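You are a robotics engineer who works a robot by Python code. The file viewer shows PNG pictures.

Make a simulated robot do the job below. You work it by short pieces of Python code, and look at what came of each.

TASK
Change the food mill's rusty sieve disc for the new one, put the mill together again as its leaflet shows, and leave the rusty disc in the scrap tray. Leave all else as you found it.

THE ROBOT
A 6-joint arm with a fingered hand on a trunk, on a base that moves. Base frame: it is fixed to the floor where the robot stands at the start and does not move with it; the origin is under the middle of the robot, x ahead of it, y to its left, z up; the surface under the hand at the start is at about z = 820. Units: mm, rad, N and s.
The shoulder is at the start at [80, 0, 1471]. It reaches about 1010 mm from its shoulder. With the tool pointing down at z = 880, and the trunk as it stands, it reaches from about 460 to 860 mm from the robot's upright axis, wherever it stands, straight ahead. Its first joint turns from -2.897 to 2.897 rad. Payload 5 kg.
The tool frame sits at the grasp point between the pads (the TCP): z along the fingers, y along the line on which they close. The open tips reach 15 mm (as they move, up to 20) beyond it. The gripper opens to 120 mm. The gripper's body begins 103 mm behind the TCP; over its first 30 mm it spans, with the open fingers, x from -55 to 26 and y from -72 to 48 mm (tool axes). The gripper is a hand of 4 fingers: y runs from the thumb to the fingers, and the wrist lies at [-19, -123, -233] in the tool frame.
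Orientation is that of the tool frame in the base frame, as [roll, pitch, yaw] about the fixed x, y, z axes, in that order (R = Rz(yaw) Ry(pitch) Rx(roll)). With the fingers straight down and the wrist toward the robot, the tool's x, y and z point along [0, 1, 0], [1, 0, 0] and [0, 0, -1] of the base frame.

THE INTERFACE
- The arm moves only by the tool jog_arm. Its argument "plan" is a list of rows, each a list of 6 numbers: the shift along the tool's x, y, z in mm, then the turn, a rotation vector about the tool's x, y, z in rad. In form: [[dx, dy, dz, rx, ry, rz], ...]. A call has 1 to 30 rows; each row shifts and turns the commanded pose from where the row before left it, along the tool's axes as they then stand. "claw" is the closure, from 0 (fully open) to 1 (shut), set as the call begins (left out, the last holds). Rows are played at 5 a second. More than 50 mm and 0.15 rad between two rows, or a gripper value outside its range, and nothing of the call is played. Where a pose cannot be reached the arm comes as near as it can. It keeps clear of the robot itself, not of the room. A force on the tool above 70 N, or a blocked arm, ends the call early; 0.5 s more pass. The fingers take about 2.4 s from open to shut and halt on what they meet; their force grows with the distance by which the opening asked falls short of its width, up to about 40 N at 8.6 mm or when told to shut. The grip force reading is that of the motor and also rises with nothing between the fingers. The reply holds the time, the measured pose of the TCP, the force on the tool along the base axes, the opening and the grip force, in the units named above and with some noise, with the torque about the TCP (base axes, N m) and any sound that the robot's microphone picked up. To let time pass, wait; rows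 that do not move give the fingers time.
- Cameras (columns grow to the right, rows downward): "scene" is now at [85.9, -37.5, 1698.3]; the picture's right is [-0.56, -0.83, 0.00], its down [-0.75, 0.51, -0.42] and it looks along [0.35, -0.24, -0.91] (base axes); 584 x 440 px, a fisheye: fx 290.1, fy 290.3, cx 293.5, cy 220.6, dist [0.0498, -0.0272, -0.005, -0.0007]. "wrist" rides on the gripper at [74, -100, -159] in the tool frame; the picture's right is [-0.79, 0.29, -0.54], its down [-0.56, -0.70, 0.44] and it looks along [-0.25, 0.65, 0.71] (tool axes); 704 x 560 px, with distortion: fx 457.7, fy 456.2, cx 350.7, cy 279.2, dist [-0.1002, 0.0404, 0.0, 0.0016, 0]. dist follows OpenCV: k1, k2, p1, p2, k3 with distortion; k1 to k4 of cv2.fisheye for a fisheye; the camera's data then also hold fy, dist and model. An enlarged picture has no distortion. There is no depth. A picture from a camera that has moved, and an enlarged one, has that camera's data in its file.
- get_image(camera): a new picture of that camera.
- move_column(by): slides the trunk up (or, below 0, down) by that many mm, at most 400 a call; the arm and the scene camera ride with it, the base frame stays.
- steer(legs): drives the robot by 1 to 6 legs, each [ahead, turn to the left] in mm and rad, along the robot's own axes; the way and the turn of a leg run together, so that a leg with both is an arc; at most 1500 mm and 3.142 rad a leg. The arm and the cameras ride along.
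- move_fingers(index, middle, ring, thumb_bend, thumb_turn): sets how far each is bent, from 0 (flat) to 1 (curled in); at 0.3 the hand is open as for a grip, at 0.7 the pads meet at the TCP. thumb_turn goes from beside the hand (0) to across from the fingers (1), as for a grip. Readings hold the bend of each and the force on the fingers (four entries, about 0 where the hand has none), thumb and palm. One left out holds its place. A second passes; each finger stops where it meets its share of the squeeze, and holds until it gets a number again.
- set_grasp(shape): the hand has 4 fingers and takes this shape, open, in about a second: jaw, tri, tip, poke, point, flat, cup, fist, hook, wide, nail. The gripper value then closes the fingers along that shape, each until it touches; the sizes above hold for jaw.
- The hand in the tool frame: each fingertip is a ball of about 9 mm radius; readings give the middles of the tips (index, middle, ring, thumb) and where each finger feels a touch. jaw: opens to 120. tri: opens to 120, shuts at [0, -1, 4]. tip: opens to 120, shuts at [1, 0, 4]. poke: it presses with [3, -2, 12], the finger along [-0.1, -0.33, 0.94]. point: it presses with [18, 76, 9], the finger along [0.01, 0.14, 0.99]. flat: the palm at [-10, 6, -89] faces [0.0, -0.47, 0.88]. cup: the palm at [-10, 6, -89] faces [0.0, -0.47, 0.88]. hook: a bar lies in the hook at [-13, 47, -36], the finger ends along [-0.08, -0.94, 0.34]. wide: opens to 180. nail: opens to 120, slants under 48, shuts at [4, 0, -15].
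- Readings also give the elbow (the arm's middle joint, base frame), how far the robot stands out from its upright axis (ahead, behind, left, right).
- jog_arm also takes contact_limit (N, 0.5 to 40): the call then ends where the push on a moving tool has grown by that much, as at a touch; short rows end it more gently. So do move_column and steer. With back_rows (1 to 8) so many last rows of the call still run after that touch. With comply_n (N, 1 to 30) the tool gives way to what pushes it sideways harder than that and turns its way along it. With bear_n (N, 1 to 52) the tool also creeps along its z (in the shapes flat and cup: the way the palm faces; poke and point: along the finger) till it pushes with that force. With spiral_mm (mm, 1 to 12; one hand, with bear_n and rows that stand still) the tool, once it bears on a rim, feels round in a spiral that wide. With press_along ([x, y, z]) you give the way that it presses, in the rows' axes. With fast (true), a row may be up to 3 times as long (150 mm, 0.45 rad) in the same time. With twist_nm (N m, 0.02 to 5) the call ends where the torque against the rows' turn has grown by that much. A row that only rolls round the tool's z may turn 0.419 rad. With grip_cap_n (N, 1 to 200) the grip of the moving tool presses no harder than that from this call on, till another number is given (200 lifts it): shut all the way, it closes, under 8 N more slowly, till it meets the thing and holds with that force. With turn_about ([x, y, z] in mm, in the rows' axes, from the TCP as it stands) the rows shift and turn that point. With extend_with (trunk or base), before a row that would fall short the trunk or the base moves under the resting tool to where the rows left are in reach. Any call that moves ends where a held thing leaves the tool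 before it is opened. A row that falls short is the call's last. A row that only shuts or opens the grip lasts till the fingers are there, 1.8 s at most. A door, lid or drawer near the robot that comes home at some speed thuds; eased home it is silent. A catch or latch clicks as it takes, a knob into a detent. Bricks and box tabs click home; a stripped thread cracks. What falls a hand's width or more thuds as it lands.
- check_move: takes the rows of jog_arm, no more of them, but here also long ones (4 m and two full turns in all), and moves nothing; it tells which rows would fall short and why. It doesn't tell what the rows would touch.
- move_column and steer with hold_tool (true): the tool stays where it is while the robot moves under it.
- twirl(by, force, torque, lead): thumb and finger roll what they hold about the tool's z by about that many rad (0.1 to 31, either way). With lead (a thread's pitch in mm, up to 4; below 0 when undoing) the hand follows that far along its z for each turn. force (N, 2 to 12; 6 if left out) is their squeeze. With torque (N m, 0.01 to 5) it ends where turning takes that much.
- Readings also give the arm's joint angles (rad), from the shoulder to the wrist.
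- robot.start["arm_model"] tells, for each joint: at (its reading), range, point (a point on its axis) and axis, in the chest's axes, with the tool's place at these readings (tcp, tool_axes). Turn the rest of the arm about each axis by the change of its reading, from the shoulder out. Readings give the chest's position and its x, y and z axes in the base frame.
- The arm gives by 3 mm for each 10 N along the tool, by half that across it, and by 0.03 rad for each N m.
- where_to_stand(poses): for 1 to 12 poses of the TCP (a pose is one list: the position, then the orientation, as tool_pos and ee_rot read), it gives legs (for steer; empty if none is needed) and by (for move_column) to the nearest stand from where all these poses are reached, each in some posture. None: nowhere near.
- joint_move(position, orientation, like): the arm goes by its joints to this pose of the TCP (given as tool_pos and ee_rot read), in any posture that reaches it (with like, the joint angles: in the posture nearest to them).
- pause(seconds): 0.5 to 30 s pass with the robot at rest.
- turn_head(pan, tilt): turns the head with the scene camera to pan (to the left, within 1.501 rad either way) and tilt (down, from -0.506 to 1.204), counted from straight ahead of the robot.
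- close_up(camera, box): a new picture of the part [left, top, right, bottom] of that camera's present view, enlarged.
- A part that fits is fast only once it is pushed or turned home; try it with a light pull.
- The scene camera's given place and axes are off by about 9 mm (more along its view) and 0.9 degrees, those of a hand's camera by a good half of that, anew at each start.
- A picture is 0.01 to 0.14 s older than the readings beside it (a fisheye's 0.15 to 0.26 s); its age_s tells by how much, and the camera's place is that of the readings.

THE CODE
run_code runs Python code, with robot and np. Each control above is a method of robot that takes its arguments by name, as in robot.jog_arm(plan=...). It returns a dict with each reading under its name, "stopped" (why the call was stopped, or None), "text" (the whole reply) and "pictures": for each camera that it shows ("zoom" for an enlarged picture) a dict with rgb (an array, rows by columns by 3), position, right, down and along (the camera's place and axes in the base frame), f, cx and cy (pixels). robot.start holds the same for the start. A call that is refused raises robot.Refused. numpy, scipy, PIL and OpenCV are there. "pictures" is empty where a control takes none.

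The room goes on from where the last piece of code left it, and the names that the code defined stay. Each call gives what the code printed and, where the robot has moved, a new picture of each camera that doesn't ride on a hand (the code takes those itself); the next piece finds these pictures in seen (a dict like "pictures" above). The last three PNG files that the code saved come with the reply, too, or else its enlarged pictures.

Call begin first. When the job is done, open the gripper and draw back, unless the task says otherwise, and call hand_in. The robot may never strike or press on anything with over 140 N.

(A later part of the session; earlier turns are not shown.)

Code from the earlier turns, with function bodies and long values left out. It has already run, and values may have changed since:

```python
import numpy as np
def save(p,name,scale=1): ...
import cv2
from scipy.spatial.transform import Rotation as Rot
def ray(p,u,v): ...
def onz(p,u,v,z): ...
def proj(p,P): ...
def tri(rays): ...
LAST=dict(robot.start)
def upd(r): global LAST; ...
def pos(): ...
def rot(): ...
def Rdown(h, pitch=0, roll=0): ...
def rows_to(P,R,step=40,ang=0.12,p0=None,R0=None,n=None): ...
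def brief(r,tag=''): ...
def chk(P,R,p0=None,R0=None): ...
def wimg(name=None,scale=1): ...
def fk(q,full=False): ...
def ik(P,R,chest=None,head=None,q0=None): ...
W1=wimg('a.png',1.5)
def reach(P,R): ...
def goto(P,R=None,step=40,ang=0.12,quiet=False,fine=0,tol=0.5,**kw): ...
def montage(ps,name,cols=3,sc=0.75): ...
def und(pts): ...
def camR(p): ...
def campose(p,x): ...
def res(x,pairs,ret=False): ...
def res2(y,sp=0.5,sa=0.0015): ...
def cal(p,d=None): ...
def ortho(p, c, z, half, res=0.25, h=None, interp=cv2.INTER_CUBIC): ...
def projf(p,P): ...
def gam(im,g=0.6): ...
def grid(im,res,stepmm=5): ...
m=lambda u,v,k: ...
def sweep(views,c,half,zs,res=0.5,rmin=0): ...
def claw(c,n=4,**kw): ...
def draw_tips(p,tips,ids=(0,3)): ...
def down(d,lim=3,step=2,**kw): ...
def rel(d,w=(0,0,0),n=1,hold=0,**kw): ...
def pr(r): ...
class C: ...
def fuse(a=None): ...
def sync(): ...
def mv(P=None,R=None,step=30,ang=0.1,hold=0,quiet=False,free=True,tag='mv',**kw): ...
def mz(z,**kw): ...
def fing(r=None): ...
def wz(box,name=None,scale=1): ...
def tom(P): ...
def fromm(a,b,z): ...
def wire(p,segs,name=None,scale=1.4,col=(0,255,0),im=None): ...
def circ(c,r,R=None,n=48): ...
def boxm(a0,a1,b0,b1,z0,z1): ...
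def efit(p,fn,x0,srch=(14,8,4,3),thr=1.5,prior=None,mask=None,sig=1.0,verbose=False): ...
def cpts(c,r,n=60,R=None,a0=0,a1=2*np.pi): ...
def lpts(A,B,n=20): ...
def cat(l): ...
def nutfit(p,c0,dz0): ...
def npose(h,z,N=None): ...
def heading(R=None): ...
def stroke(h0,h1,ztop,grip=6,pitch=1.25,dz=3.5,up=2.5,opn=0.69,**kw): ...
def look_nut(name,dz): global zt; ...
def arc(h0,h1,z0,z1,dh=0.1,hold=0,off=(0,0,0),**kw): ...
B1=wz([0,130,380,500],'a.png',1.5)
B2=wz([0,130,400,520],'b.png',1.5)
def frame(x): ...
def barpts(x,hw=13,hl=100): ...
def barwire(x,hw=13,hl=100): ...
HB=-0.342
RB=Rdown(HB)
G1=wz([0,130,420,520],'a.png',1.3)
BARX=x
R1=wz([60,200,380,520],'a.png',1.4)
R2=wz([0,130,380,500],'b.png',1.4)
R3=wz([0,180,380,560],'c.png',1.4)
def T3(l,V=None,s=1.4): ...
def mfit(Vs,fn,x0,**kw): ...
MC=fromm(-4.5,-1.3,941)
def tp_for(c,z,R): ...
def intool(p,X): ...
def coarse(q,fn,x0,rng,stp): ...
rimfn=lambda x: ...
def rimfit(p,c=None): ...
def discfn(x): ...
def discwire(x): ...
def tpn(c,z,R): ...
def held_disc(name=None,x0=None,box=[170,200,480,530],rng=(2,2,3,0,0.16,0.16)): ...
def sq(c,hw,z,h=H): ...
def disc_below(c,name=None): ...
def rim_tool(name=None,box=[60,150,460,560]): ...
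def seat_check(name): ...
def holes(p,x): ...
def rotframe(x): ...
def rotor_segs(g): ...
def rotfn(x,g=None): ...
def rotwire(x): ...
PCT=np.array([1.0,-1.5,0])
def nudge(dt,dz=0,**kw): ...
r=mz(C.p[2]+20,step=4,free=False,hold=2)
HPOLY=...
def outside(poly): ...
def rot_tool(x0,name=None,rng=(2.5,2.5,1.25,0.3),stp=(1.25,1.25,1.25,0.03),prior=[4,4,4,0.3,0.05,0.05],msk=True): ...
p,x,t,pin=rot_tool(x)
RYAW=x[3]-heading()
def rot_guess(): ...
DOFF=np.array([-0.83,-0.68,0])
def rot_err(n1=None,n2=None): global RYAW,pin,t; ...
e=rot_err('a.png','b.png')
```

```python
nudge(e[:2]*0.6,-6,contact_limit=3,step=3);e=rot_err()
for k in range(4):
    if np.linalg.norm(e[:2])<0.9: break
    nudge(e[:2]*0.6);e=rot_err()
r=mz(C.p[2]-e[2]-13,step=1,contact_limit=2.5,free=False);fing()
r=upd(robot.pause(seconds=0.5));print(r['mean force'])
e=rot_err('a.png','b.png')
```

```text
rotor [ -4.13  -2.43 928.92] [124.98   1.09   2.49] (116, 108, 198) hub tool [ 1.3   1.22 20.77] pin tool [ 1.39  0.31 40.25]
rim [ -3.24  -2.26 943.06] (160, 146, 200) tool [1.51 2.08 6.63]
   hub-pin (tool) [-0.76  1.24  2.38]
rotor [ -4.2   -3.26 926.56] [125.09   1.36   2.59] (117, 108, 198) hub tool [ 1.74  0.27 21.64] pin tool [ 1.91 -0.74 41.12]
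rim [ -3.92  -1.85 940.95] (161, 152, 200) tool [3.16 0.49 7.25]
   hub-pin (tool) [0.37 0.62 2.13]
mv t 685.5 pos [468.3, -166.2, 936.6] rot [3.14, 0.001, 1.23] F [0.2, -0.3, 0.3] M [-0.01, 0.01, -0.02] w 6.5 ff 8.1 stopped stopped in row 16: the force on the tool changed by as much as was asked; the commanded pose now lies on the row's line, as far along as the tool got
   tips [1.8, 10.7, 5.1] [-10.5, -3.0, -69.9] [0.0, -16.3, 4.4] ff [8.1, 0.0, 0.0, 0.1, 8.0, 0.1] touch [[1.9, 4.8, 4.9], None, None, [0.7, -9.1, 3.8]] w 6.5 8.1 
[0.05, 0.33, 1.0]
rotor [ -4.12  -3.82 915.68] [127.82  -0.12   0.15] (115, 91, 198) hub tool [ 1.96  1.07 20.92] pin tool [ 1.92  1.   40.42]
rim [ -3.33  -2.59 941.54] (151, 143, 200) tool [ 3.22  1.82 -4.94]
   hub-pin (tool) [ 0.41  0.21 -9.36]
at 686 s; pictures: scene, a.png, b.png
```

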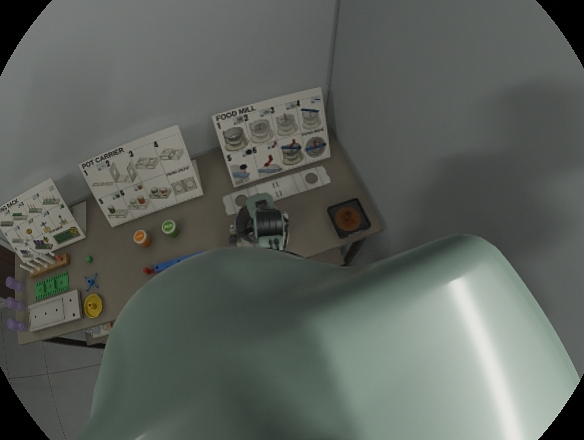

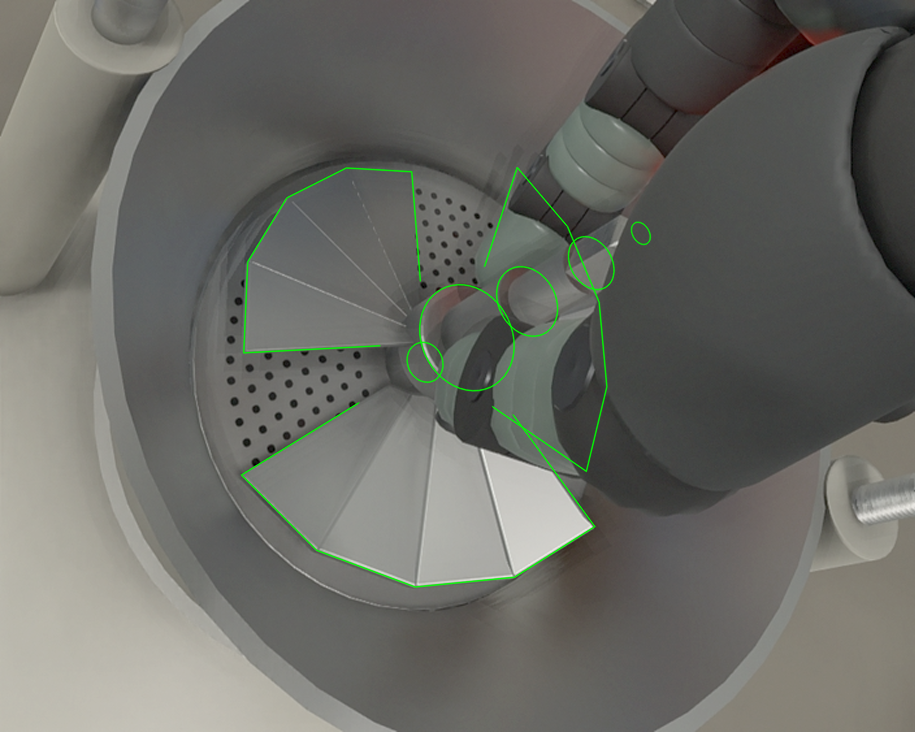

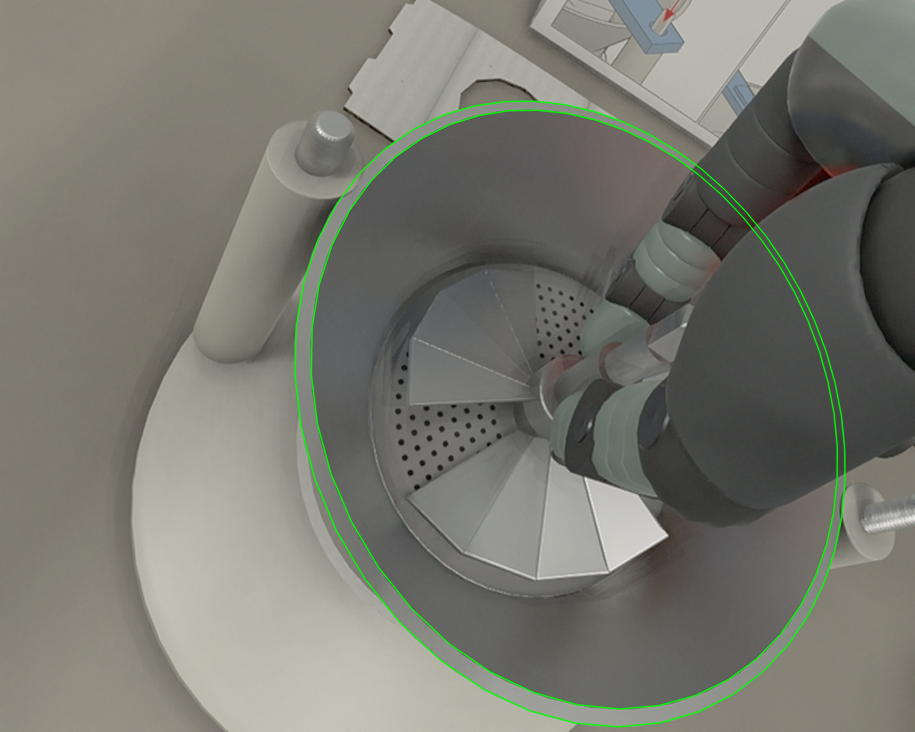

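```python
r=claw(0.85,4);r=claw(0.7,4);fing()
mz(1005,step=8,contact_limit=3)
def mill_look(P,R,name=None,box=[20,150,400,530]):
    mv(P,R,hold=1,quiet=True)
    p=wz(box);q=cal(p);xr,i=rimfit(p)
    x=coarse(q,rotfn,np.r_[xr[:2],xr[2]-25.5,np.radians(128),0,0],(2,2,1,0.12),(0.67,0.67,1,0.02));x,j=efit(q,rotfn,x,srch=(5,3,3),prior=[3,3,3,0.1,0.03,0.03])
    out={}
    for nm,b,zt_,rr in (('pin',88,17,3.7),('stud',-88,24,3.0)):
        c=xr+Rot.from_euler('z',HB).apply([0,b,3.3])
        f=lambda y:cat([cpts([y[0],y[1],xr[2]+3.3],11,60),cpts([y[0],y[1],xr[2]+y[2]],rr,24)])
        y=coarse(q,f,np.r_[c[:2],zt_],(2,2,2),(0.5,0.5,1));y,k=efit(q,f,y,srch=(3,3),prior=[3,3,2]);out[nm]=np.r_[y[:2],xr[2]+y[2]];print(nm,tom(out[nm]),y[2],k)
    d=out['pin']-out['stud'];yaw=np.arctan2(-d[0],d[1]);mid=(out['pin']+out['stud'])/2
    c,Rr=rotframe(x);top=c+Rr.apply([0,0,58])
    print('rim',tom(xr),'posts mid-rim',(mid-xr)[:2],'dist %.2f yaw %.4f'%(np.linalg.norm(d[:2]),yaw),'rotor-rim',c-xr,np.degrees(x[3:]),'top-rim',top-xr,j)
    if name: wire(q,rotwire(x)+[circ(out['pin'],3.7),circ(out['stud'],3),circ(np.r_[out['pin'][:2],xr[2]+3.3],11),circ(np.r_[out['stud'][:2],xr[2]+3.3],11)],name,1.5)
    return p,xr,x,out,yaw
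ML1=mill_look(fromm(-40,-80,1008),RB,'a.png',box=[0,130,380,500])
ML2=mill_look(fromm(-50,-20,1008),Rdown(-1.3),'b.png',box=[0,180,380,560])
```

```text
tips [1.3, 27.3, 5.2] [-11.6, -3.7, -56.0] [0.2, -28.4, 4.0] ff [0.0, 0.1, 0.0, 0.0, 0.0, 0.0] touch None w 31.7 0.0 
mv t 696.8 pos [470.1, -165.7, 1005.2] rot [3.14, 0.001, 1.23] F [0.0, 0.2, -0.9] M [0.0, -0.01, -0.01] w 31.7 ff 0.0 stopped None
pin [  0.3   86.75 957.96] 16.27736568738495 (71, 39, 84)
stud [-11.87 -89.23 966.7 ] 25.018343603149965 (80, 41, 84)
rim [ -4.67  -1.3  941.68] posts mid-rim [-1.06  0.36] dist 176.40 yaw -0.3480 rotor-rim [ -1.21  -0.88 -26.11] [127.56  -0.24  -0.47] top-rim [-1.69 -0.64 31.89] (187, 169, 198)
pin [  1.18  87.02 960.04] 18.537162574314564 (73, 32, 84)
stud [-10.81 -89.69 966.39] 24.88439648128764 (74, 49, 84)
rim [ -4.21  -2.3  941.5 ] posts mid-rim [-0.31  1.1 ] dist 177.11 yaw -0.3467 rotor-rim [ -1.33  -0.51 -25.42] [128.21   0.11  -0.53] top-rim [-1.87 -0.62 32.58] (189, 162, 198)
at 700 s; pictures: scene, a.png, b.png
```

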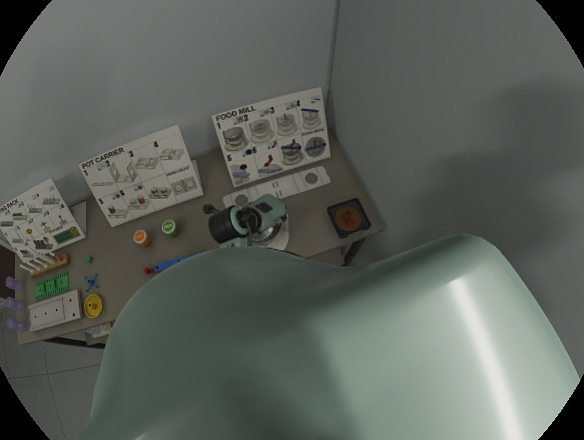

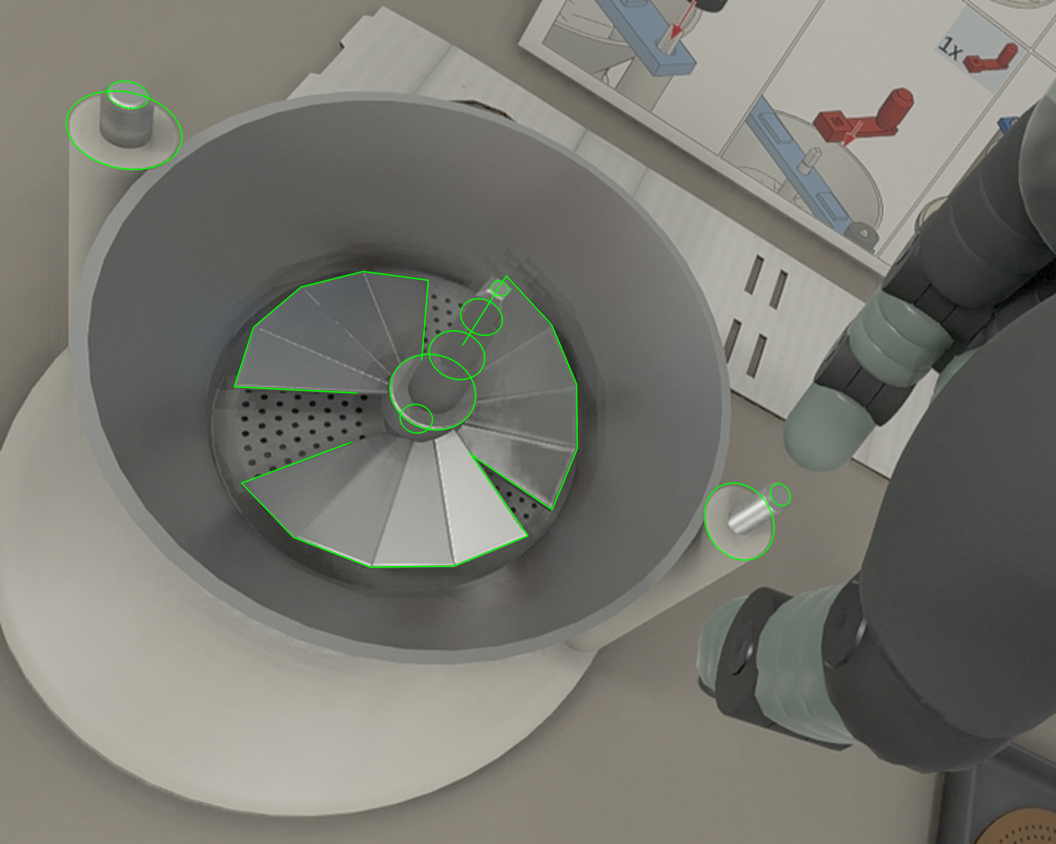

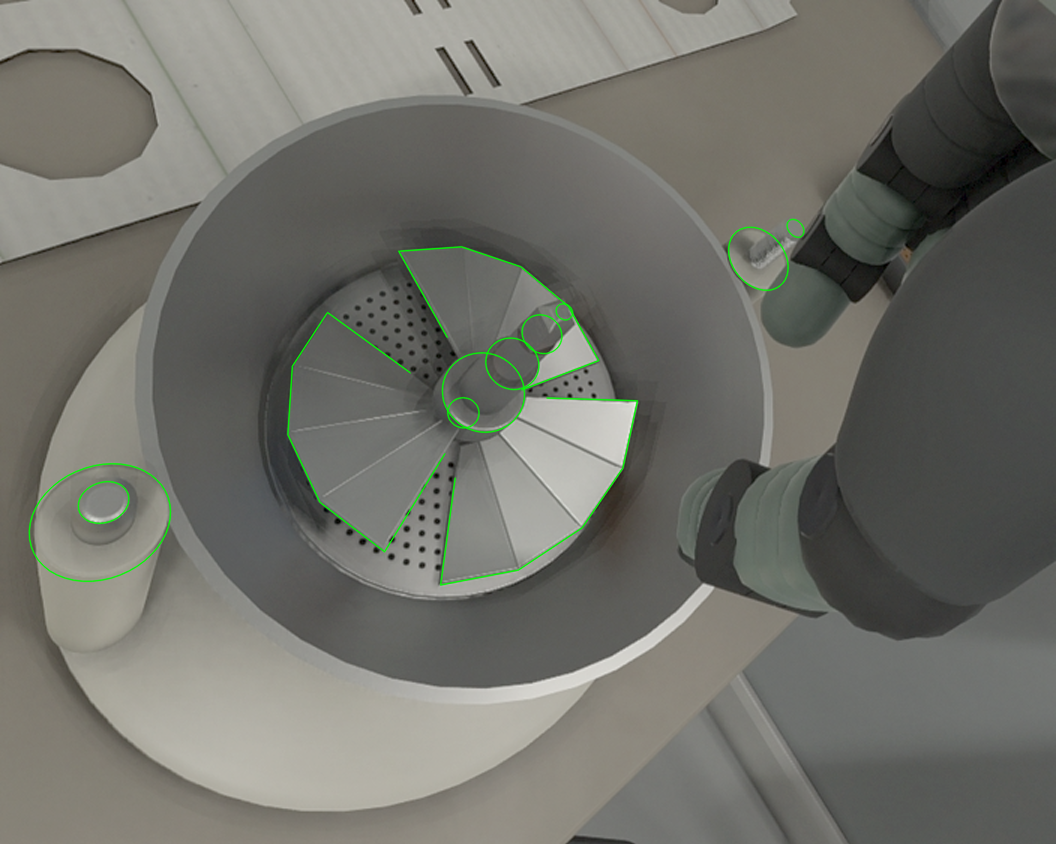

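```python
def postfit(p,xr,yaw0,which=('pin','stud'),show=None):
    q=cal(p);out={}
    for nm,b,zt_,rr in (('pin',88,17,3.5),('stud',-88,24,3.0)):
        if nm not in which: continue
        c=xr+Rot.from_euler('z',yaw0).apply([0,b,3.3])
        f=lambda y:cat([cpts([y[0],y[1],xr[2]+3.3],10,60),cpts([y[0],y[1],xr[2]+y[2]],rr,24)])
        y=coarse(q,f,np.r_[c[:2],zt_],(2,2,2),(0.5,0.5,1));y,k=efit(q,f,y,srch=(3,3),prior=[3,3,2]);out[nm]=np.r_[y[:2],xr[2]+y[2]]
        if show: print(nm,tom(out[nm]),y[2],k)
    return out
for p,xr in ((ML1[0],ML1[1]),(ML2[0],ML2[1]),(R2,rimfit(R2)[0])):
    o=postfit(p,xr,-0.345,show=1);d=o['pin']-o['stud'];print('  mid-rim',((o['pin']+o['stud'])/2-xr)[:2],np.linalg.norm(d[:2]),'yaw %.4f'%np.arctan2(-d[0],d[1]))
mz(1020)
upd(robot.set_grasp(shape='tri'));claw(0.62,5)
RT=Rdown(BARX[3]);print(BARX)
PT3=np.array([0,-2.0,0])
mv(np.r_[BARX[:2],1020]-RT.apply(PT3),RT,step=30)
mz(880,step=20)
mz(856,step=6,contact_limit=3,hold=1)
BPOLY=np.array([(345,330),(352,300),(385,240),(440,165),(470,140),(704,180),(704,560),(570,420),(480,470),(430,478),(300,440),(292,400),(310,375),(375,385),(380,345)],np.float32)
def bar_tool(x0,name=None,rng=(3,3,3,0.02),free=True):
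    p=wz([90,190,540,540]);q=cal(p);full=dict(W1);
    for k in ('position','right','down','along'): full[k]=p[k]
    fq=cal(full)
    x0=np.array(x0,float)
    x=coarse(q,barfn,x0,rng,(1,1,1.5,0.01))
    def msk(uv):
        d=np.c_[(uv[:,0]-p['cx'])/p['f'],(uv[:,1]-p['cy'])/p['f'],np.ones(len(uv))]@camR(q).T
        return outside(BPOLY)(projf(fq,q['position']+200*d))
    x,i=efit(q,barfn,x,srch=(6,4,3,3),prior=[5,5,5,0.05,0.05,0.05],mask=msk)
    c,R=frame(x);print('bar',tom(c),np.degrees(x[3:]),i,'tool',intool(p,c),'rel yaw %.2f'%np.degrees(x[3]-heading()))
    if name: wire(q,barwire(x),name,1.5)
    return p,x
def barfn(x):
    c,R=frame(x);P,T=barpts(x);P2,T2=cat([cpts([0,b,0],r,24) for b,r in ((88,6),(0,6),(-88,5.5))])
    return np.vstack([P,R.apply(P2)+c]),np.vstack([T,R.apply(T2)])
p,x=bar_tool(BARX,'a.png')
```

```text
pin [ -0.74  86.32 959.34] 17.65700184677898 (82, 54, 84)
stud [-12.52 -88.75 967.76] 26.074665516966657 (75, 50, 84)
  mid-rim [-1.86  0.62] 175.46392000233814 yaw -0.3462
pin [  1.93  86.41 955.09] 13.58741405155787 (80, 49, 84)
stud [-10.8  -88.85 967.24] 25.733220280769572 (80, 60, 84)
  mid-rim [0.08 1.11] 175.73020342372166 yaw -0.3515
pin [  0.64  86.95 958.82] 17.687712033012676 (84, 61, 84)
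stud [-11.75 -88.51 964.76] 23.629363919569837 (78, 48, 84)
  mid-rim [-2.2   0.46] 175.90415270674313 yaw -0.3495
mv t 701.0 pos [421.6, -169.1, 1020.2] rot [-3.14, -0.005, 0.269] F [0.6, -0.5, 0.2] M [0.0, 0.04, -0.01] w 31.7 ff 0.1 stopped None
[548.23 147.33 837.7   -0.3    0.    -0.  ]
mv t 707.5 pos [548.7, 147.3, 1022.0] rot [-3.134, 0.003, 1.278] F [0.3, 0.2, 0.4] M [-0.02, 0.05, -0.01] w 45.0 ff 0.1 stopped None
mv t 709.6 pos [550.2, 145.7, 881.3] rot [-3.139, -0.003, 1.274] F [0.1, -0.8, 0.1] M [-0.01, -0.02, -0.01] w 45.0 ff 0.1 stopped None
mv t 711.1 pos [550.6, 146.6, 855.8] rot [-3.139, -0.003, 1.274] F [-0.5, 0.1, -0.8] M [-0.02, -0.04, -0.02] w 45.0 ff 0.0 stopped None
bar [-12.49 316.58 838.34] [-17.21  -0.38  -0.28] (123, 105, 222) tool [-1.15 -0.06 17.45] rel yaw -0.21
at 711 s; pictures: scene, a.png
```

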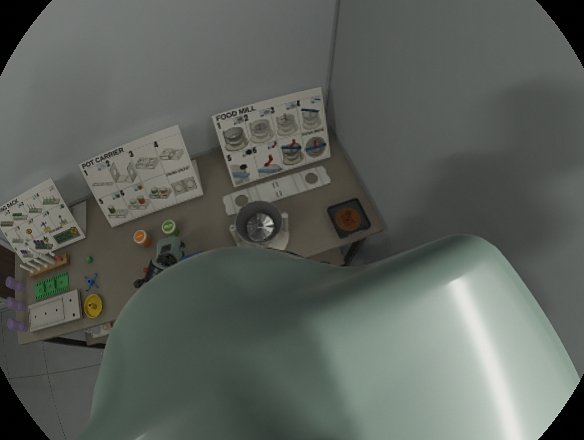

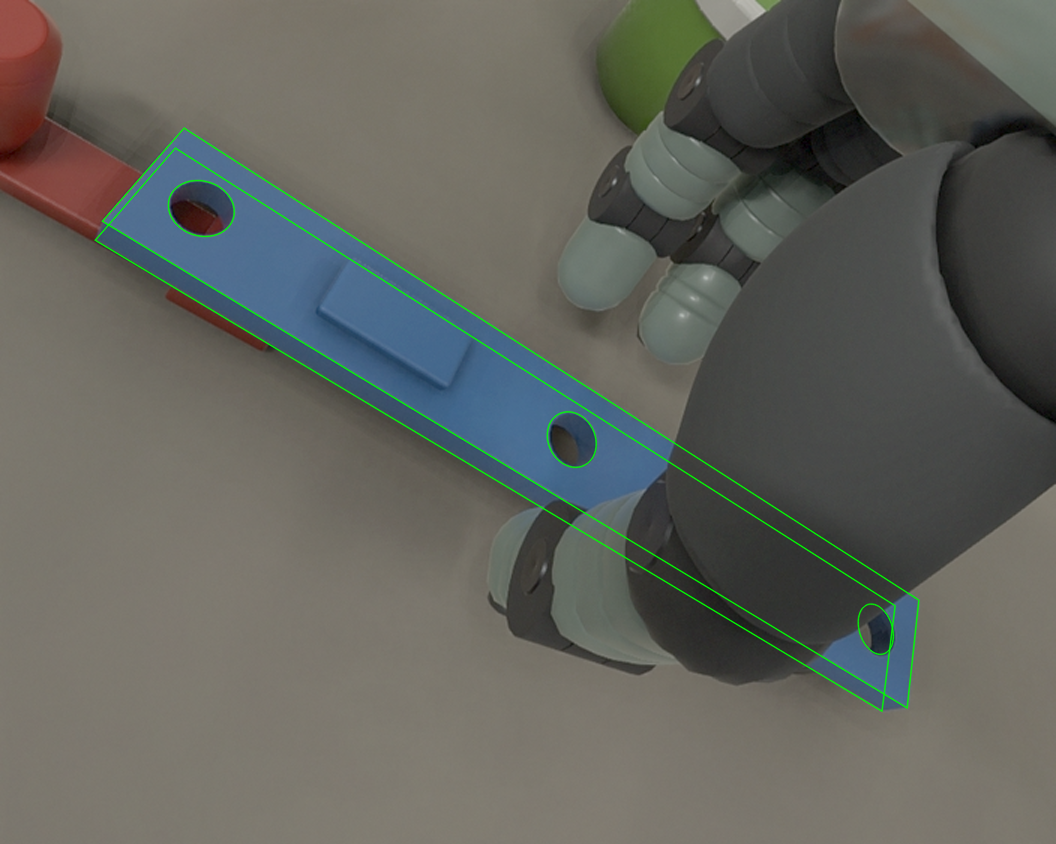

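```python
nudge([-1,1.5],-16.5,contact_limit=3,step=3);fing()
p,x=bar_tool(x)
r=claw(1.0,5,grip_cap_n=15);brief(r);fing();print(r['mean force'])
p,x=bar_tool(x)
r=mz(C.p[2]+25,step=4,free=False,hold=2);fing()
x[2]+=25
p,x=bar_tool(x,'a.png')
BT_=intool(p,x[:3]);BYAW=x[3]-heading();BROT=p['tR'].inv()*frame(x)[1]
```

```text
tips [11.1, 32.2, 5.3] [-12.0, 31.5, 3.9] [-0.4, -32.8, 3.8] ff [0.1, 0.0, 0.0, 0.0, 0.0, 0.0] touch None w 45.0 0.0 
bar [-13.86 316.1  837.46] [-17.06  -0.24  -0.18] (134, 110, 222) tool [-2.3  -2.71  2.34] rel yaw -0.06
 t 715.1 pos [552.0, 146.8, 840.2] rot [-3.139, -0.001, 1.274] F [0.5, -1.0, 1.6] M [0.0, -0.02, -0.03] w 18.2 ff 15.3 stopped None
   tips [12.5, 17.5, 4.4] [-11.1, 18.0, 5.7] [-0.2, -22.0, 4.4] ff [8.9, 6.1, 0.1, 0.0, 14.7, 0.0] touch [[12.4, 10.5, 4.3], [-11.3, 10.9, 4.9], None, [-0.3, -15.2, 4.2]] w 18.2 15.3 
[0.19, -0.15, 0.23]
bar [-13.37 315.94 837.62] [-15.06  -0.23   0.45] (128, 101, 222) tool [-2.36 -2.25  2.58] rel yaw 1.94
mv t 717.0 pos [551.9, 144.7, 865.0] rot [-3.14, -0.001, 1.276] F [0.7, -0.7, -1.1] M [-0.02, -0.01, -0.01] w 19.6 ff 15.2 stopped None
   tips [11.2, 17.4, 5.0] [-11.1, 18.0, 5.7] [1.5, -22.4, 3.6] ff [9.8, 5.6, 0.0, 0.0, 15.4, 0.0] touch [[11.3, 10.5, 3.9], [-11.7, 10.6, 4.7], None, [0.7, -14.2, 4.6]] w 19.6 15.2 
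bar [-14.95 316.25 862.49] [-15.86   0.29   0.23] (81, 48, 222) tool [-0.03 -4.35  2.52] rel yaw 1.03
at 717 s; pictures: scene, a.png
```

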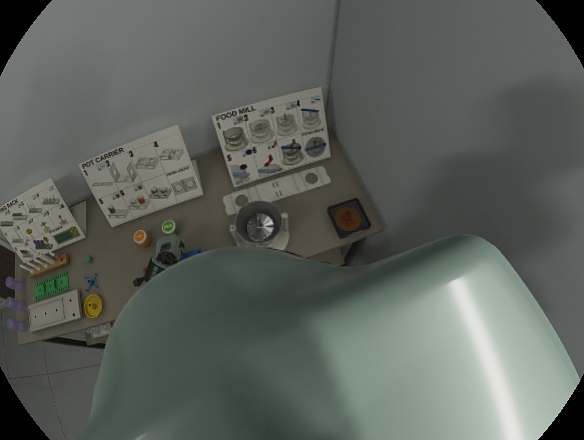

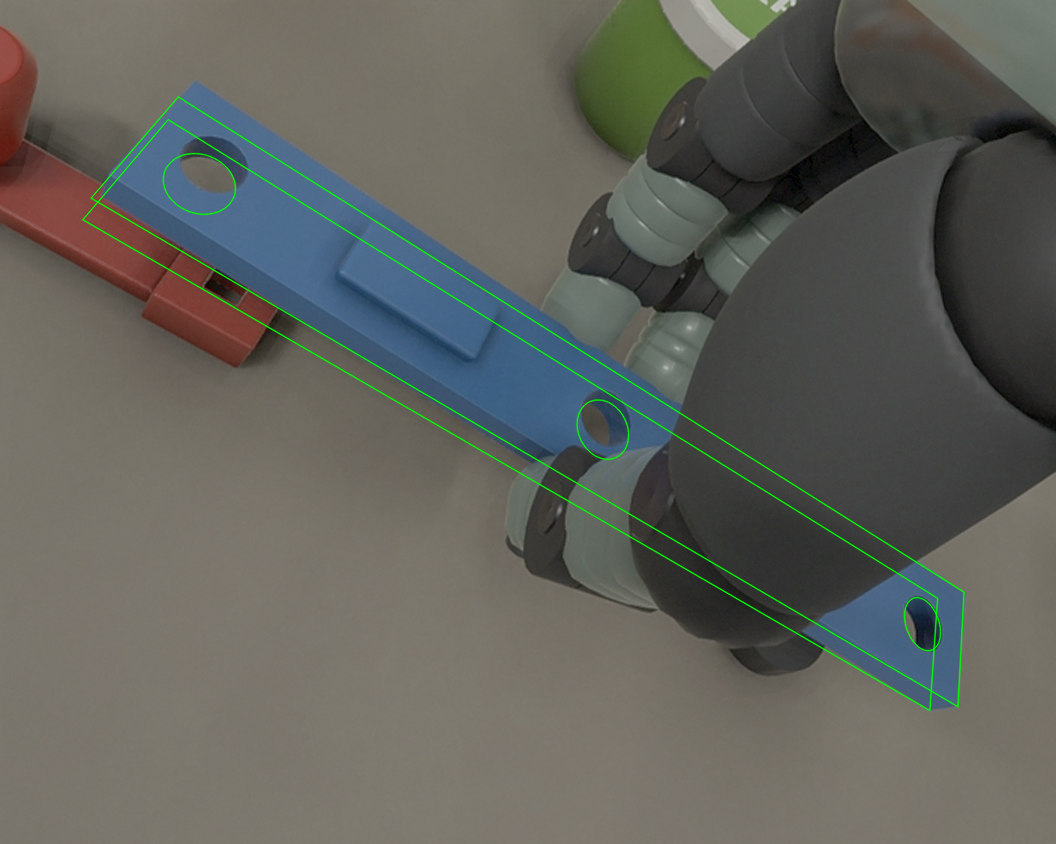

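```python
x0=np.r_[pos()+rot().apply([-1.5,-2.3,2.5]),heading(),0,0]
p,x=bar_tool(x0,'a.png',rng=(2,2,1.5,0.06))
for k in range(4):
    upd(robot.pause(seconds=1));fing();p,x=bar_tool(x,rng=(2,2,1.5,0.04))
```

```text
bar [-12.2  316.47 862.01] [-17.73  -0.17   0.18] (136, 117, 222) tool [ 0.23 -1.61  2.99] rel yaw -0.84
   tips [11.8, 16.6, 5.3] [-11.1, 18.0, 5.7] [1.5, -22.4, 3.6] ff [9.2, 6.1, 0.1, 0.0, 15.5, 0.0] touch [[11.6, 11.5, 4.9], [-12.0, 11.5, 4.6], None, [1.5, -15.1, 4.9]] w 19.5 14.2 
bar [-12.08 316.59 861.96] [-17.07   0.05   0.08] (131, 114, 222) tool [ 0.35 -1.49  2.94] rel yaw -0.17
   tips [11.8, 16.6, 5.3] [-11.1, 18.0, 5.7] [1.5, -22.4, 3.6] ff [9.3, 6.2, 0.0, 0.0, 15.6, 0.1] touch [[11.9, 11.0, 5.1], [-12.4, 10.9, 4.9], None, [0.8, -14.6, 4.4]] w 19.5 15.5 
bar [-12.09 316.58 861.84] [-17.08   0.03   0.07] (131, 114, 222) tool [ 0.35 -1.5   3.06] rel yaw -0.19
   tips [11.8, 16.6, 5.3] [-11.1, 18.0, 5.7] [1.5, -22.4, 3.6] ff [8.7, 6.3, 0.0, 0.0, 15.1, 0.1] touch [[12.6, 11.2, 4.7], [-12.1, 11.0, 4.8], None, [1.9, -14.9, 4.5]] w 19.3 14.8 
bar [-12.08 316.53 861.85] [-16.95   0.06   0.09] (130, 110, 222) tool [ 0.29 -1.49  3.05] rel yaw -0.06
   tips [11.8, 16.6, 5.3] [-11.1, 18.0, 5.7] [-0.2, -21.5, 3.1] ff [8.3, 6.6, 0.1, 0.0, 14.9, 0.0] touch [[11.1, 11.1, 4.3], [-11.3, 10.8, 4.9], None, [0.0, -15.2, 3.0]] w 20.1 15.5 
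bar [-12.25 316.16 862.03] [-15.95   0.41   0.42] (130, 112, 222) tool [-0.08 -1.65  2.87] rel yaw 0.94
at 721 s; pictures: scene, a.png
```

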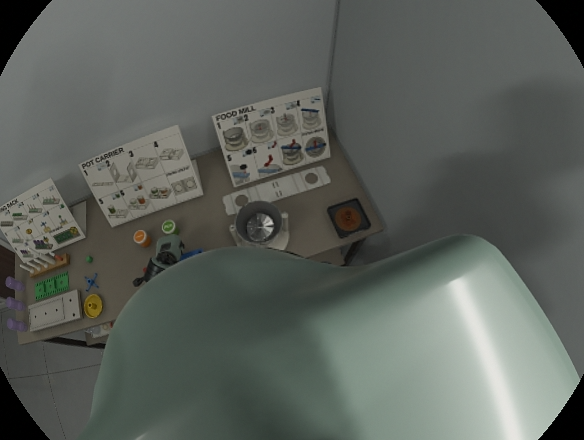

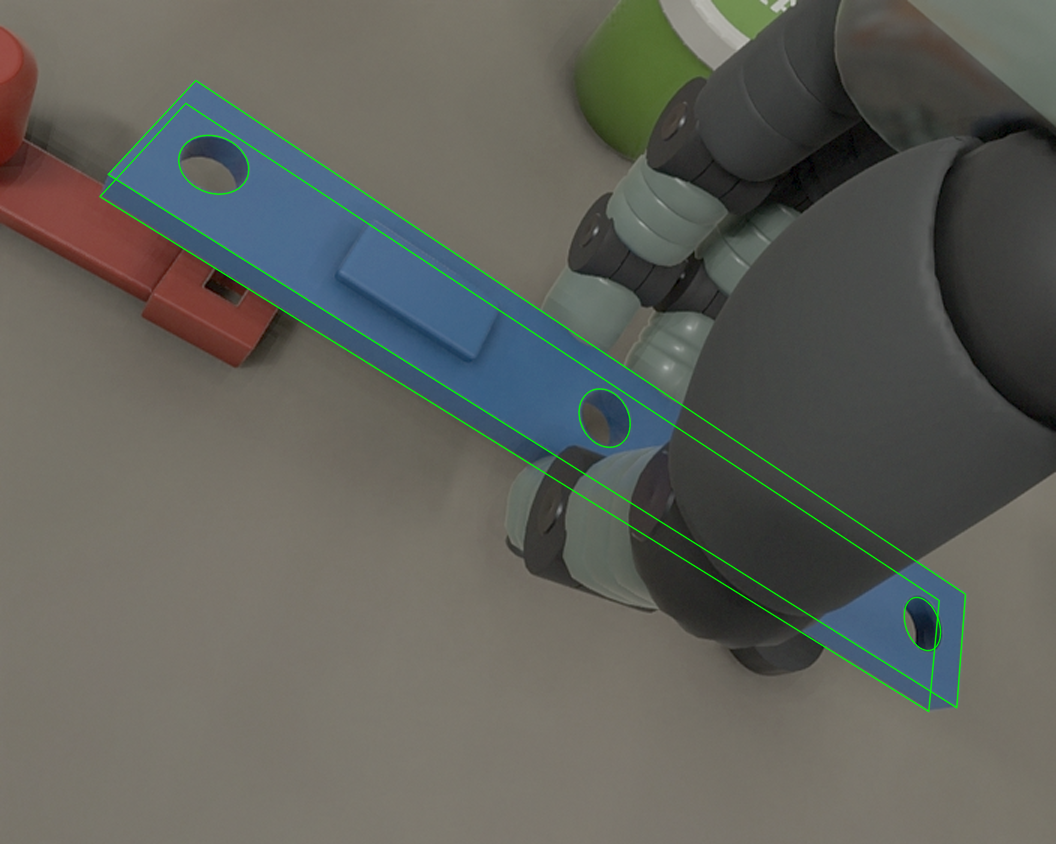

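```python
r=mz(846,step=5)
r=mz(836,step=1,contact_limit=2.5,free=False)
r=claw(0.68,5);fing()
x0=np.r_[pos()+rot().apply([-0.5,-2,2.5]),heading(),0,0];p,x=bar_tool(x0,rng=(3,3,1.5,0.04))
r=claw(0.815,6,grip_cap_n=200);brief(r);fing()
p,x=bar_tool(x,rng=(2,2,1.5,0.04))
if r['finger_force']>8:
    r=mz(C.p[2]+20,step=4,free=False,hold=2);fing();x[2]+=20
    for k in range(5):
        p,x=bar_tool(x,rng=(2,2,1.5,0.04));upd(robot.pause(seconds=1));print(LAST['finger_force'])
```

```text
mv t 722.2 pos [551.3, 145.4, 846.6] rot [-3.14, -0.001, 1.276] F [1.1, 0.6, -0.2] M [0.02, 0.01, 0.0] w 20.1 ff 14.9 stopped None
mv t 724.8 pos [551.9, 145.4, 839.5] rot [-3.14, -0.001, 1.276] F [-0.1, 0.8, 1.0] M [0.01, -0.01, 0.0] w 20.5 ff 15.3 stopped stopped in row 10: the force on the tool changed by as much as was asked; the commanded pose now lies on the row's line, as far along as the tool got
   tips [11.4, 27.9, 4.5] [-11.7, 28.3, 4.3] [0.6, -30.6, 3.0] ff [0.0, 0.1, 0.0, 0.0, 0.1, 0.0] touch None w 38.5 0.0 
bar [-14.1  316.69 837.25] [-16.14  -0.27  -0.15] (130, 106, 222) tool [-0.16 -3.34  2.05] rel yaw 0.75
 t 729.2 pos [552.0, 145.3, 839.4] rot [-3.14, -0.001, 1.276] F [0.4, 0.4, 0.3] M [0.0, 0.01, 0.02] w 22.4 ff 8.7 stopped None
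   tips [10.9, 19.1, 5.0] [-11.4, 19.9, 6.2] [1.5, -21.0, 2.8] ff [4.2, 3.6, 0.1, 0.0, 8.2, 0.0] touch [[11.2, 11.9, 5.7], [-10.4, 12.7, 4.1], None, [1.2, -12.7, 4.5]] w 22.4 8.7 
bar [-12.23 316.75 837.49] [-16.59  -0.28   0.67] (132, 107, 222) tool [-0.09 -1.56  1.91] rel yaw 0.30
mv t 731.1 pos [551.5, 145.9, 859.0] rot [-3.14, -0.001, 1.276] F [0.1, 0.5, -0.3] M [-0.01, 0.01, 0.02] w 23.1 ff 4.8 stopped None
   tips [10.9, 19.1, 5.0] [-11.3, 19.8, 4.5] [0.4, -21.8, 2.8] ff [2.6, 2.2, 0.0, 0.1, 4.6, 0.1] touch [[11.1, 11.9, 4.4], [-10.1, 12.6, 4.1], None, [0.8, -13.8, 2.3]] w 23.1 4.8 
bar [-10.94 316.75 858.66] [-16.13   0.16   1.09] (131, 113, 222) tool [-0.5   0.37  0.34] rel yaw 0.76
2.7
bar [-11.05 316.84 858.02] [-15.83  -0.81  -0.32] (130, 110, 222) tool [-0.53  0.19  0.98] rel yaw 1.07
4.8
bar [-10.58 316.89 858.04] [-15.72   0.07   0.98] (130, 111, 222) tool [-0.45  0.76  0.96] rel yaw 1.17
1.7
bar [-11.02 316.98 857.46] [-15.74   0.04  -0.16] (129, 111, 222) tool [-0.4   0.23  1.54] rel yaw 1.15
1.1
bar [-11.44 317.   857.58] [-15.65  -0.43  -0.5 ] (130, 108, 222) tool [-0.38 -0.19  1.42] rel yaw 1.24
0.8
at 736 s; pictures: scene, 657_zoom.png, 659_zoom.png, 661_zoom.png
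```

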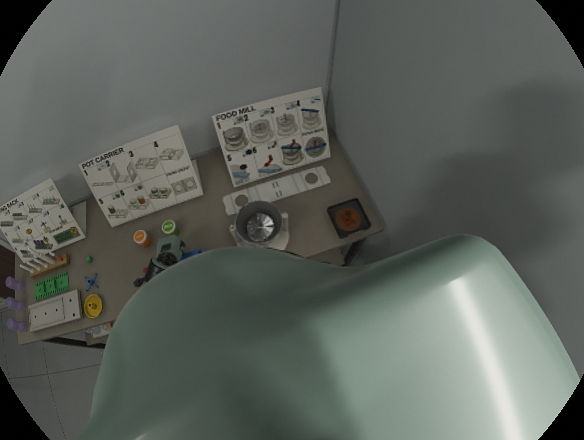

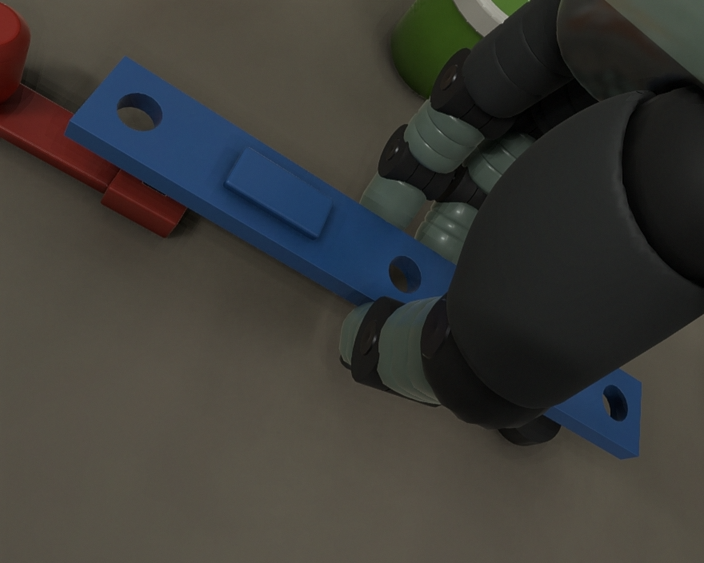

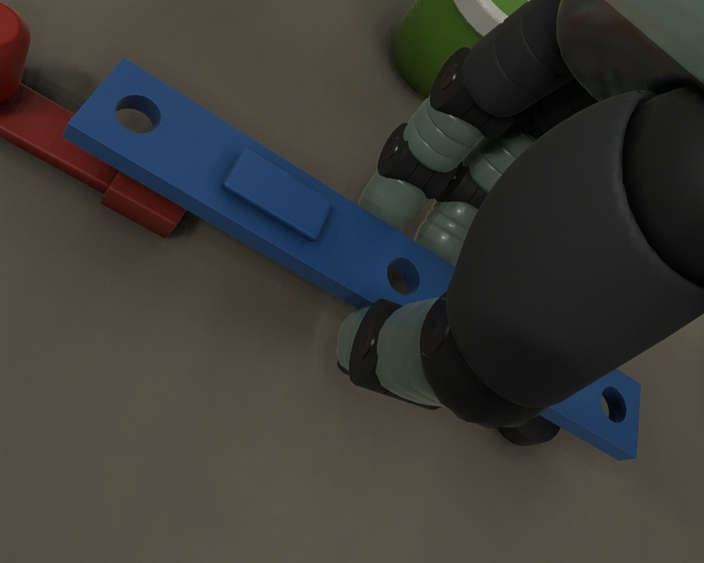

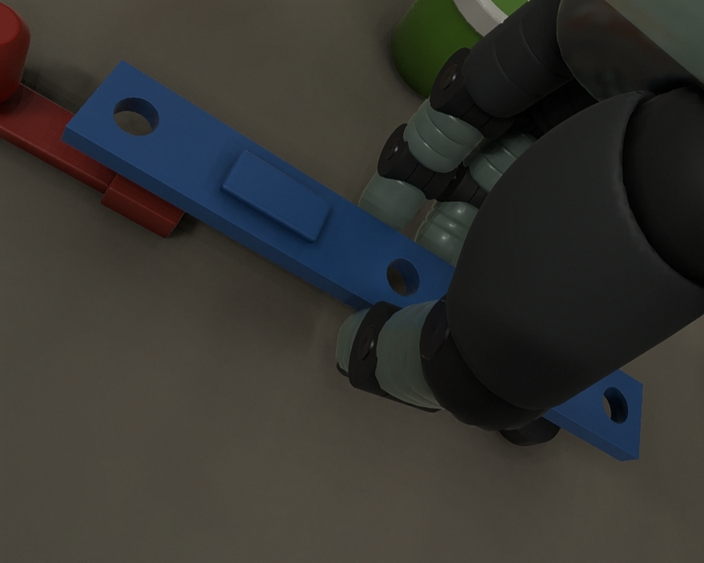

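```python
r=claw(1.0,4,grip_cap_n=12);brief(r);fing()
for k in range(4):
    p,x=bar_tool(x,'a.png' if k==3 else None,rng=(2,2,1.5,0.04));upd(robot.pause(seconds=1));print(LAST['finger_force'])
```

```text
t 737.3 pos [551.5, 145.9, 859.0] rot [-3.14, -0.001, 1.276] F [0.4, 0.0, -0.8] M [0.0, -0.02, -0.04] w 20.6 ff 12.1 stopped None
   tips [11.2, 19.0, 5.5] [-11.7, 18.8, 3.6] [0.0, -20.7, 2.5] ff [6.6, 5.5, 0.0, 0.0, 12.0, 0.1] touch [[10.9, 12.1, 5.4], [-12.0, 12.2, 3.8], None, [-0.2, -14.4, 3.7]] w 20.6 12.1 
bar [-10.52 316.64 857.96] [-16.44  -0.04   1.95] (132, 109, 222) tool [-0.61  0.8   1.04] rel yaw 0.45
11.6
bar [-10.52 316.64 857.97] [-16.45  -0.04   1.97] (132, 109, 222) tool [-0.72  0.74  1.03] rel yaw 0.44
12.2
bar [-10.51 316.64 857.97] [-16.44  -0.04   1.97] (132, 110, 222) tool [-0.72  0.74  1.03] rel yaw 0.45
12.1
bar [-10.52 316.65 857.97] [-16.45  -0.04   1.97] (132, 109, 222) tool [-0.72  0.73  1.03] rel yaw 0.44
11.7
at 741 s; pictures: scene, a.png
```

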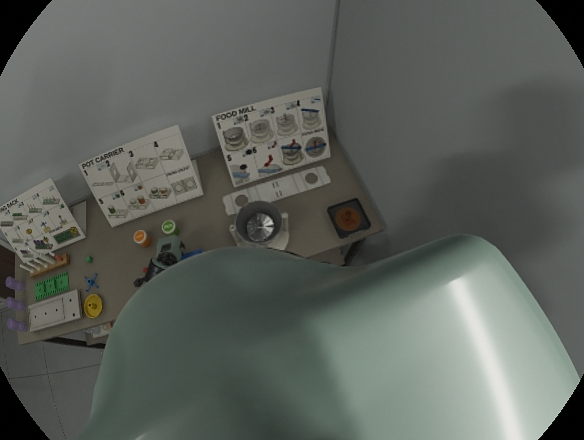

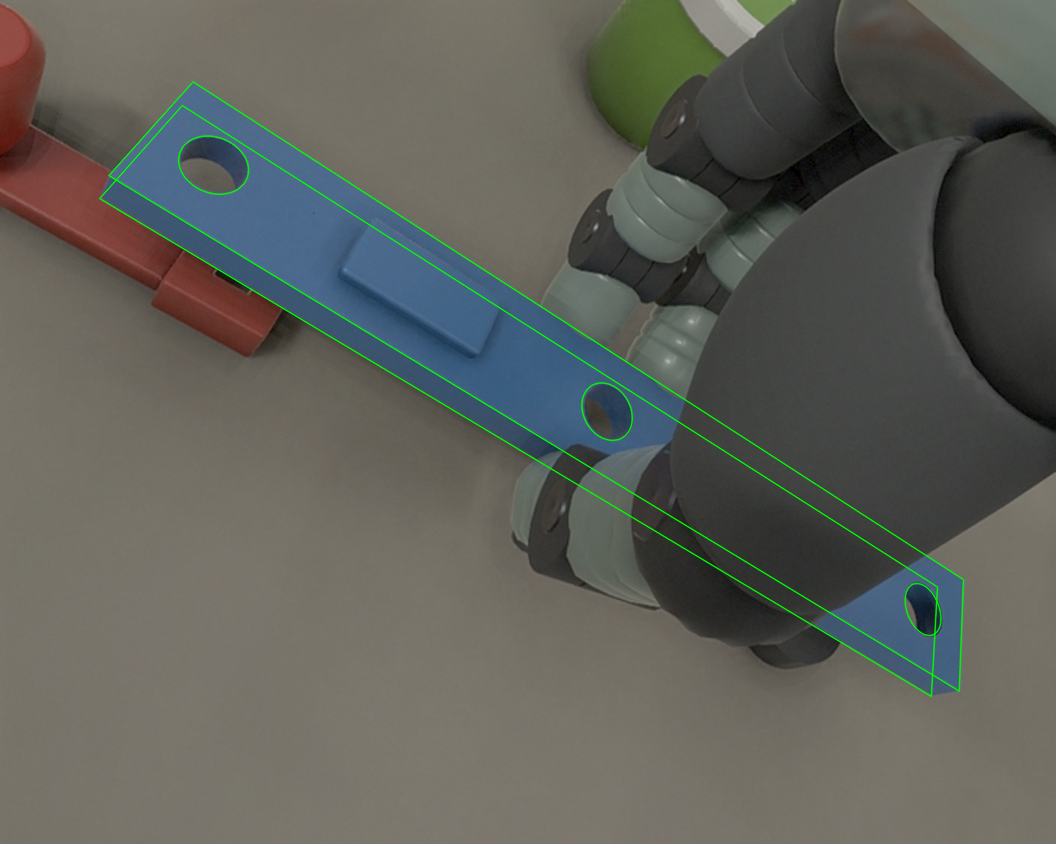

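```python
BT_=intool(p,x[:3]);BYAW=x[3]-heading();YM=-0.347
RM=Rdown(YM-BYAW)
mz(1005,step=15)
mv(np.r_[MC[:2]+[-1,-0.3],1005]-RM.apply([BT_[0],BT_[1],0]),RM,step=18)
mz(989,step=4,contact_limit=3,hold=1)
def bar_err(name=None,off=(-1,-0.3)):
    global BT_,BYAW
    p,x=bar_tool(np.r_[pos()+rot().apply(BT_),heading()+BYAW,0,0.02],rng=(2,2,1.5,0.04));BT_=intool(p,x[:3]);BYAW=x[3]-heading()
    pr_=wz([60,170,520,560]);xr,i=rimfit(pr_)
    e=np.r_[xr[:2]+off-x[:2],x[2]-xr[2]];print('   rim',tom(xr),i,'target-bar (world)',e[:2],'bar top above rim %.1f'%e[2],'yaw err %.2f deg'%np.degrees(YM-x[3]))
    if name:
        Rm=Rot.from_euler('z',YM)
        M=[circ(xr,76.7),circ(xr+Rm.apply([0,88,3.3]),10),circ(xr+Rm.apply([0,88,17.5]),3.5),circ(xr+Rm.apply([0,-88,3.3]),10),circ(xr+Rm.apply([0,-88,24]),3)]
        im=wire(cal(pr_),M,scale=1.7,col=(255,255,0));wire(cal(pr_),barwire(x),name,1.7,im=im)
    return e,YM-x[3]
e,ey=bar_err('a.png')
```

```text
mv t 743.8 pos [552.8, 144.6, 1002.2] rot [-3.14, -0.001, 1.276] F [0.0, -1.0, -0.4] M [0.01, -0.01, -0.01] w 19.9 ff 12.0 stopped None
mv t 747.7 pos [467.8, -160.4, 1003.4] rot [3.139, 0.0, 1.218] F [0.3, -0.2, -1.1] M [0.0, 0.01, 0.02] w 19.1 ff 11.9 stopped None
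mv t 748.9 pos [468.2, -160.8, 987.3] rot [3.14, 0.003, 1.217] F [-0.7, -0.2, -1.4] M [0.0, 0.02, -0.01] w 19.1 ff 11.7 stopped None
bar [ -7.53  -0.65 985.71] [-19.16   0.99   0.87] (130, 113, 222) tool [-0.16 -0.6   1.59] rel yaw 1.11
   rim [ -3.91  -3.17 941.11] (145, 133, 200) target-bar (world) [ 1.79 -3.72] bar top above rim 44.6 yaw err -0.73 deg
at 749 s; pictures: scene, a.png
```

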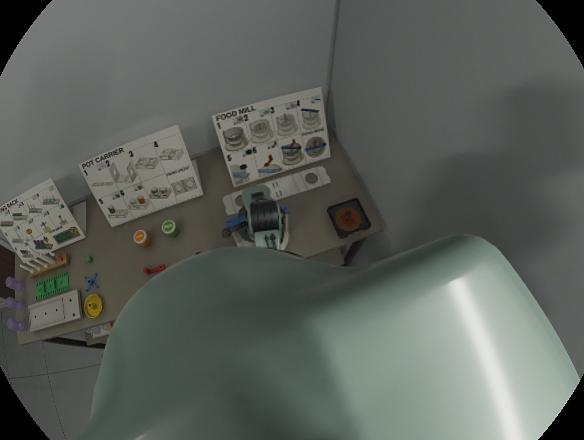

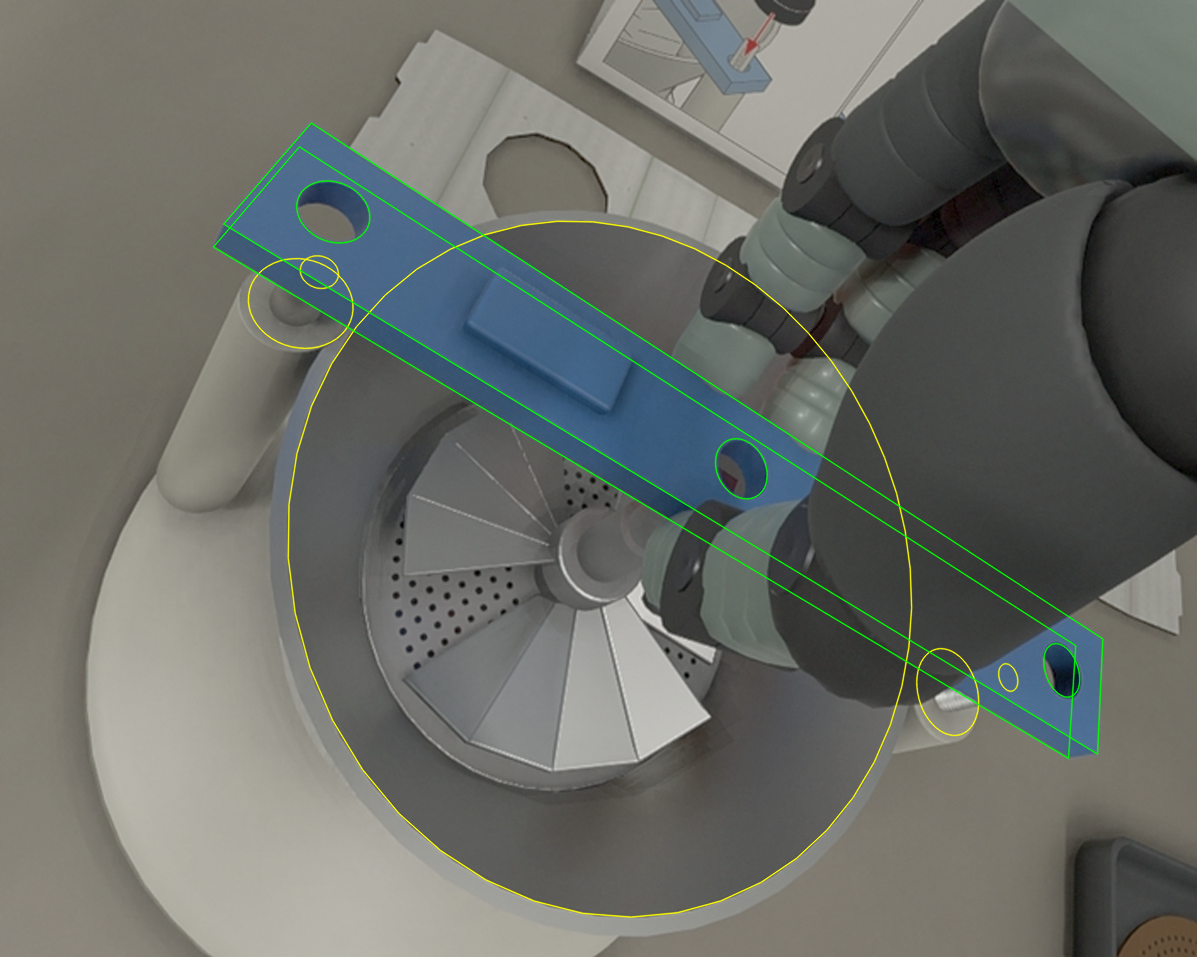

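```python
for nm,pp in (('B1',B1),('B2',B2),('G1',G1)):
    q=cal(pp);xr,i=rimfit(pp);x0=np.r_[xr[:2],952.5,-0.342,0,0];xx=coarse(q,barfn,x0,(2,2,2,0.01),(0.67,0.67,1,0.005));xx,j=efit(q,barfn,xx,srch=(4,3,3),prior=[5,5,5,0.05,0.003,0.003])
    print(nm,'bar-rim',xx[:3]-xr,'yaw %.4f'%xx[3],i,j)
# triangulate posts with per-view rim alignment
def aligned(pp):
    q=dict(cal(pp));xr,i=rimfit(pp);q['position']=q['position']+(MC-xr);return q
AV=[aligned(pp) for pp in (R1,R2,R3)]
for n,l in dict(pin=[(272,43),(172,66),(84,456)],stud=[(855,447),(741,464),(737,207)],postL=[(262,74),(166,99),(80,474)],postR=[(810,458),(704,488),(704,235)]).items():
    X,e_=T3(l,AV);print(n,Rot.from_euler('z',-YM).apply(X-MC),e_)
```

```text
B1 bar-rim [-0.47  0.32 11.25] yaw -0.3428 (179, 172, 200) (212, 195, 222)
B2 bar-rim [-0.52  0.73 11.5 ] yaw -0.3416 (160, 144, 200) (215, 191, 222)
G1 bar-rim [-1.93  1.65 10.7 ] yaw -0.3550 (102, 89, 200) (151, 137, 222)
pin [ 0.14 88.8  14.85] [0.22 0.05 0.25]
stud [ -0.46 -88.54  22.12] [0.51 0.38 0.18]
postL [ 0.11 89.18  0.81] [0.21 0.2  0.1 ]
postR [ -0.94 -86.92   2.99] [2.09 1.83 0.3 ]
at 749 s; pictures: none, as the robot has not moved
```

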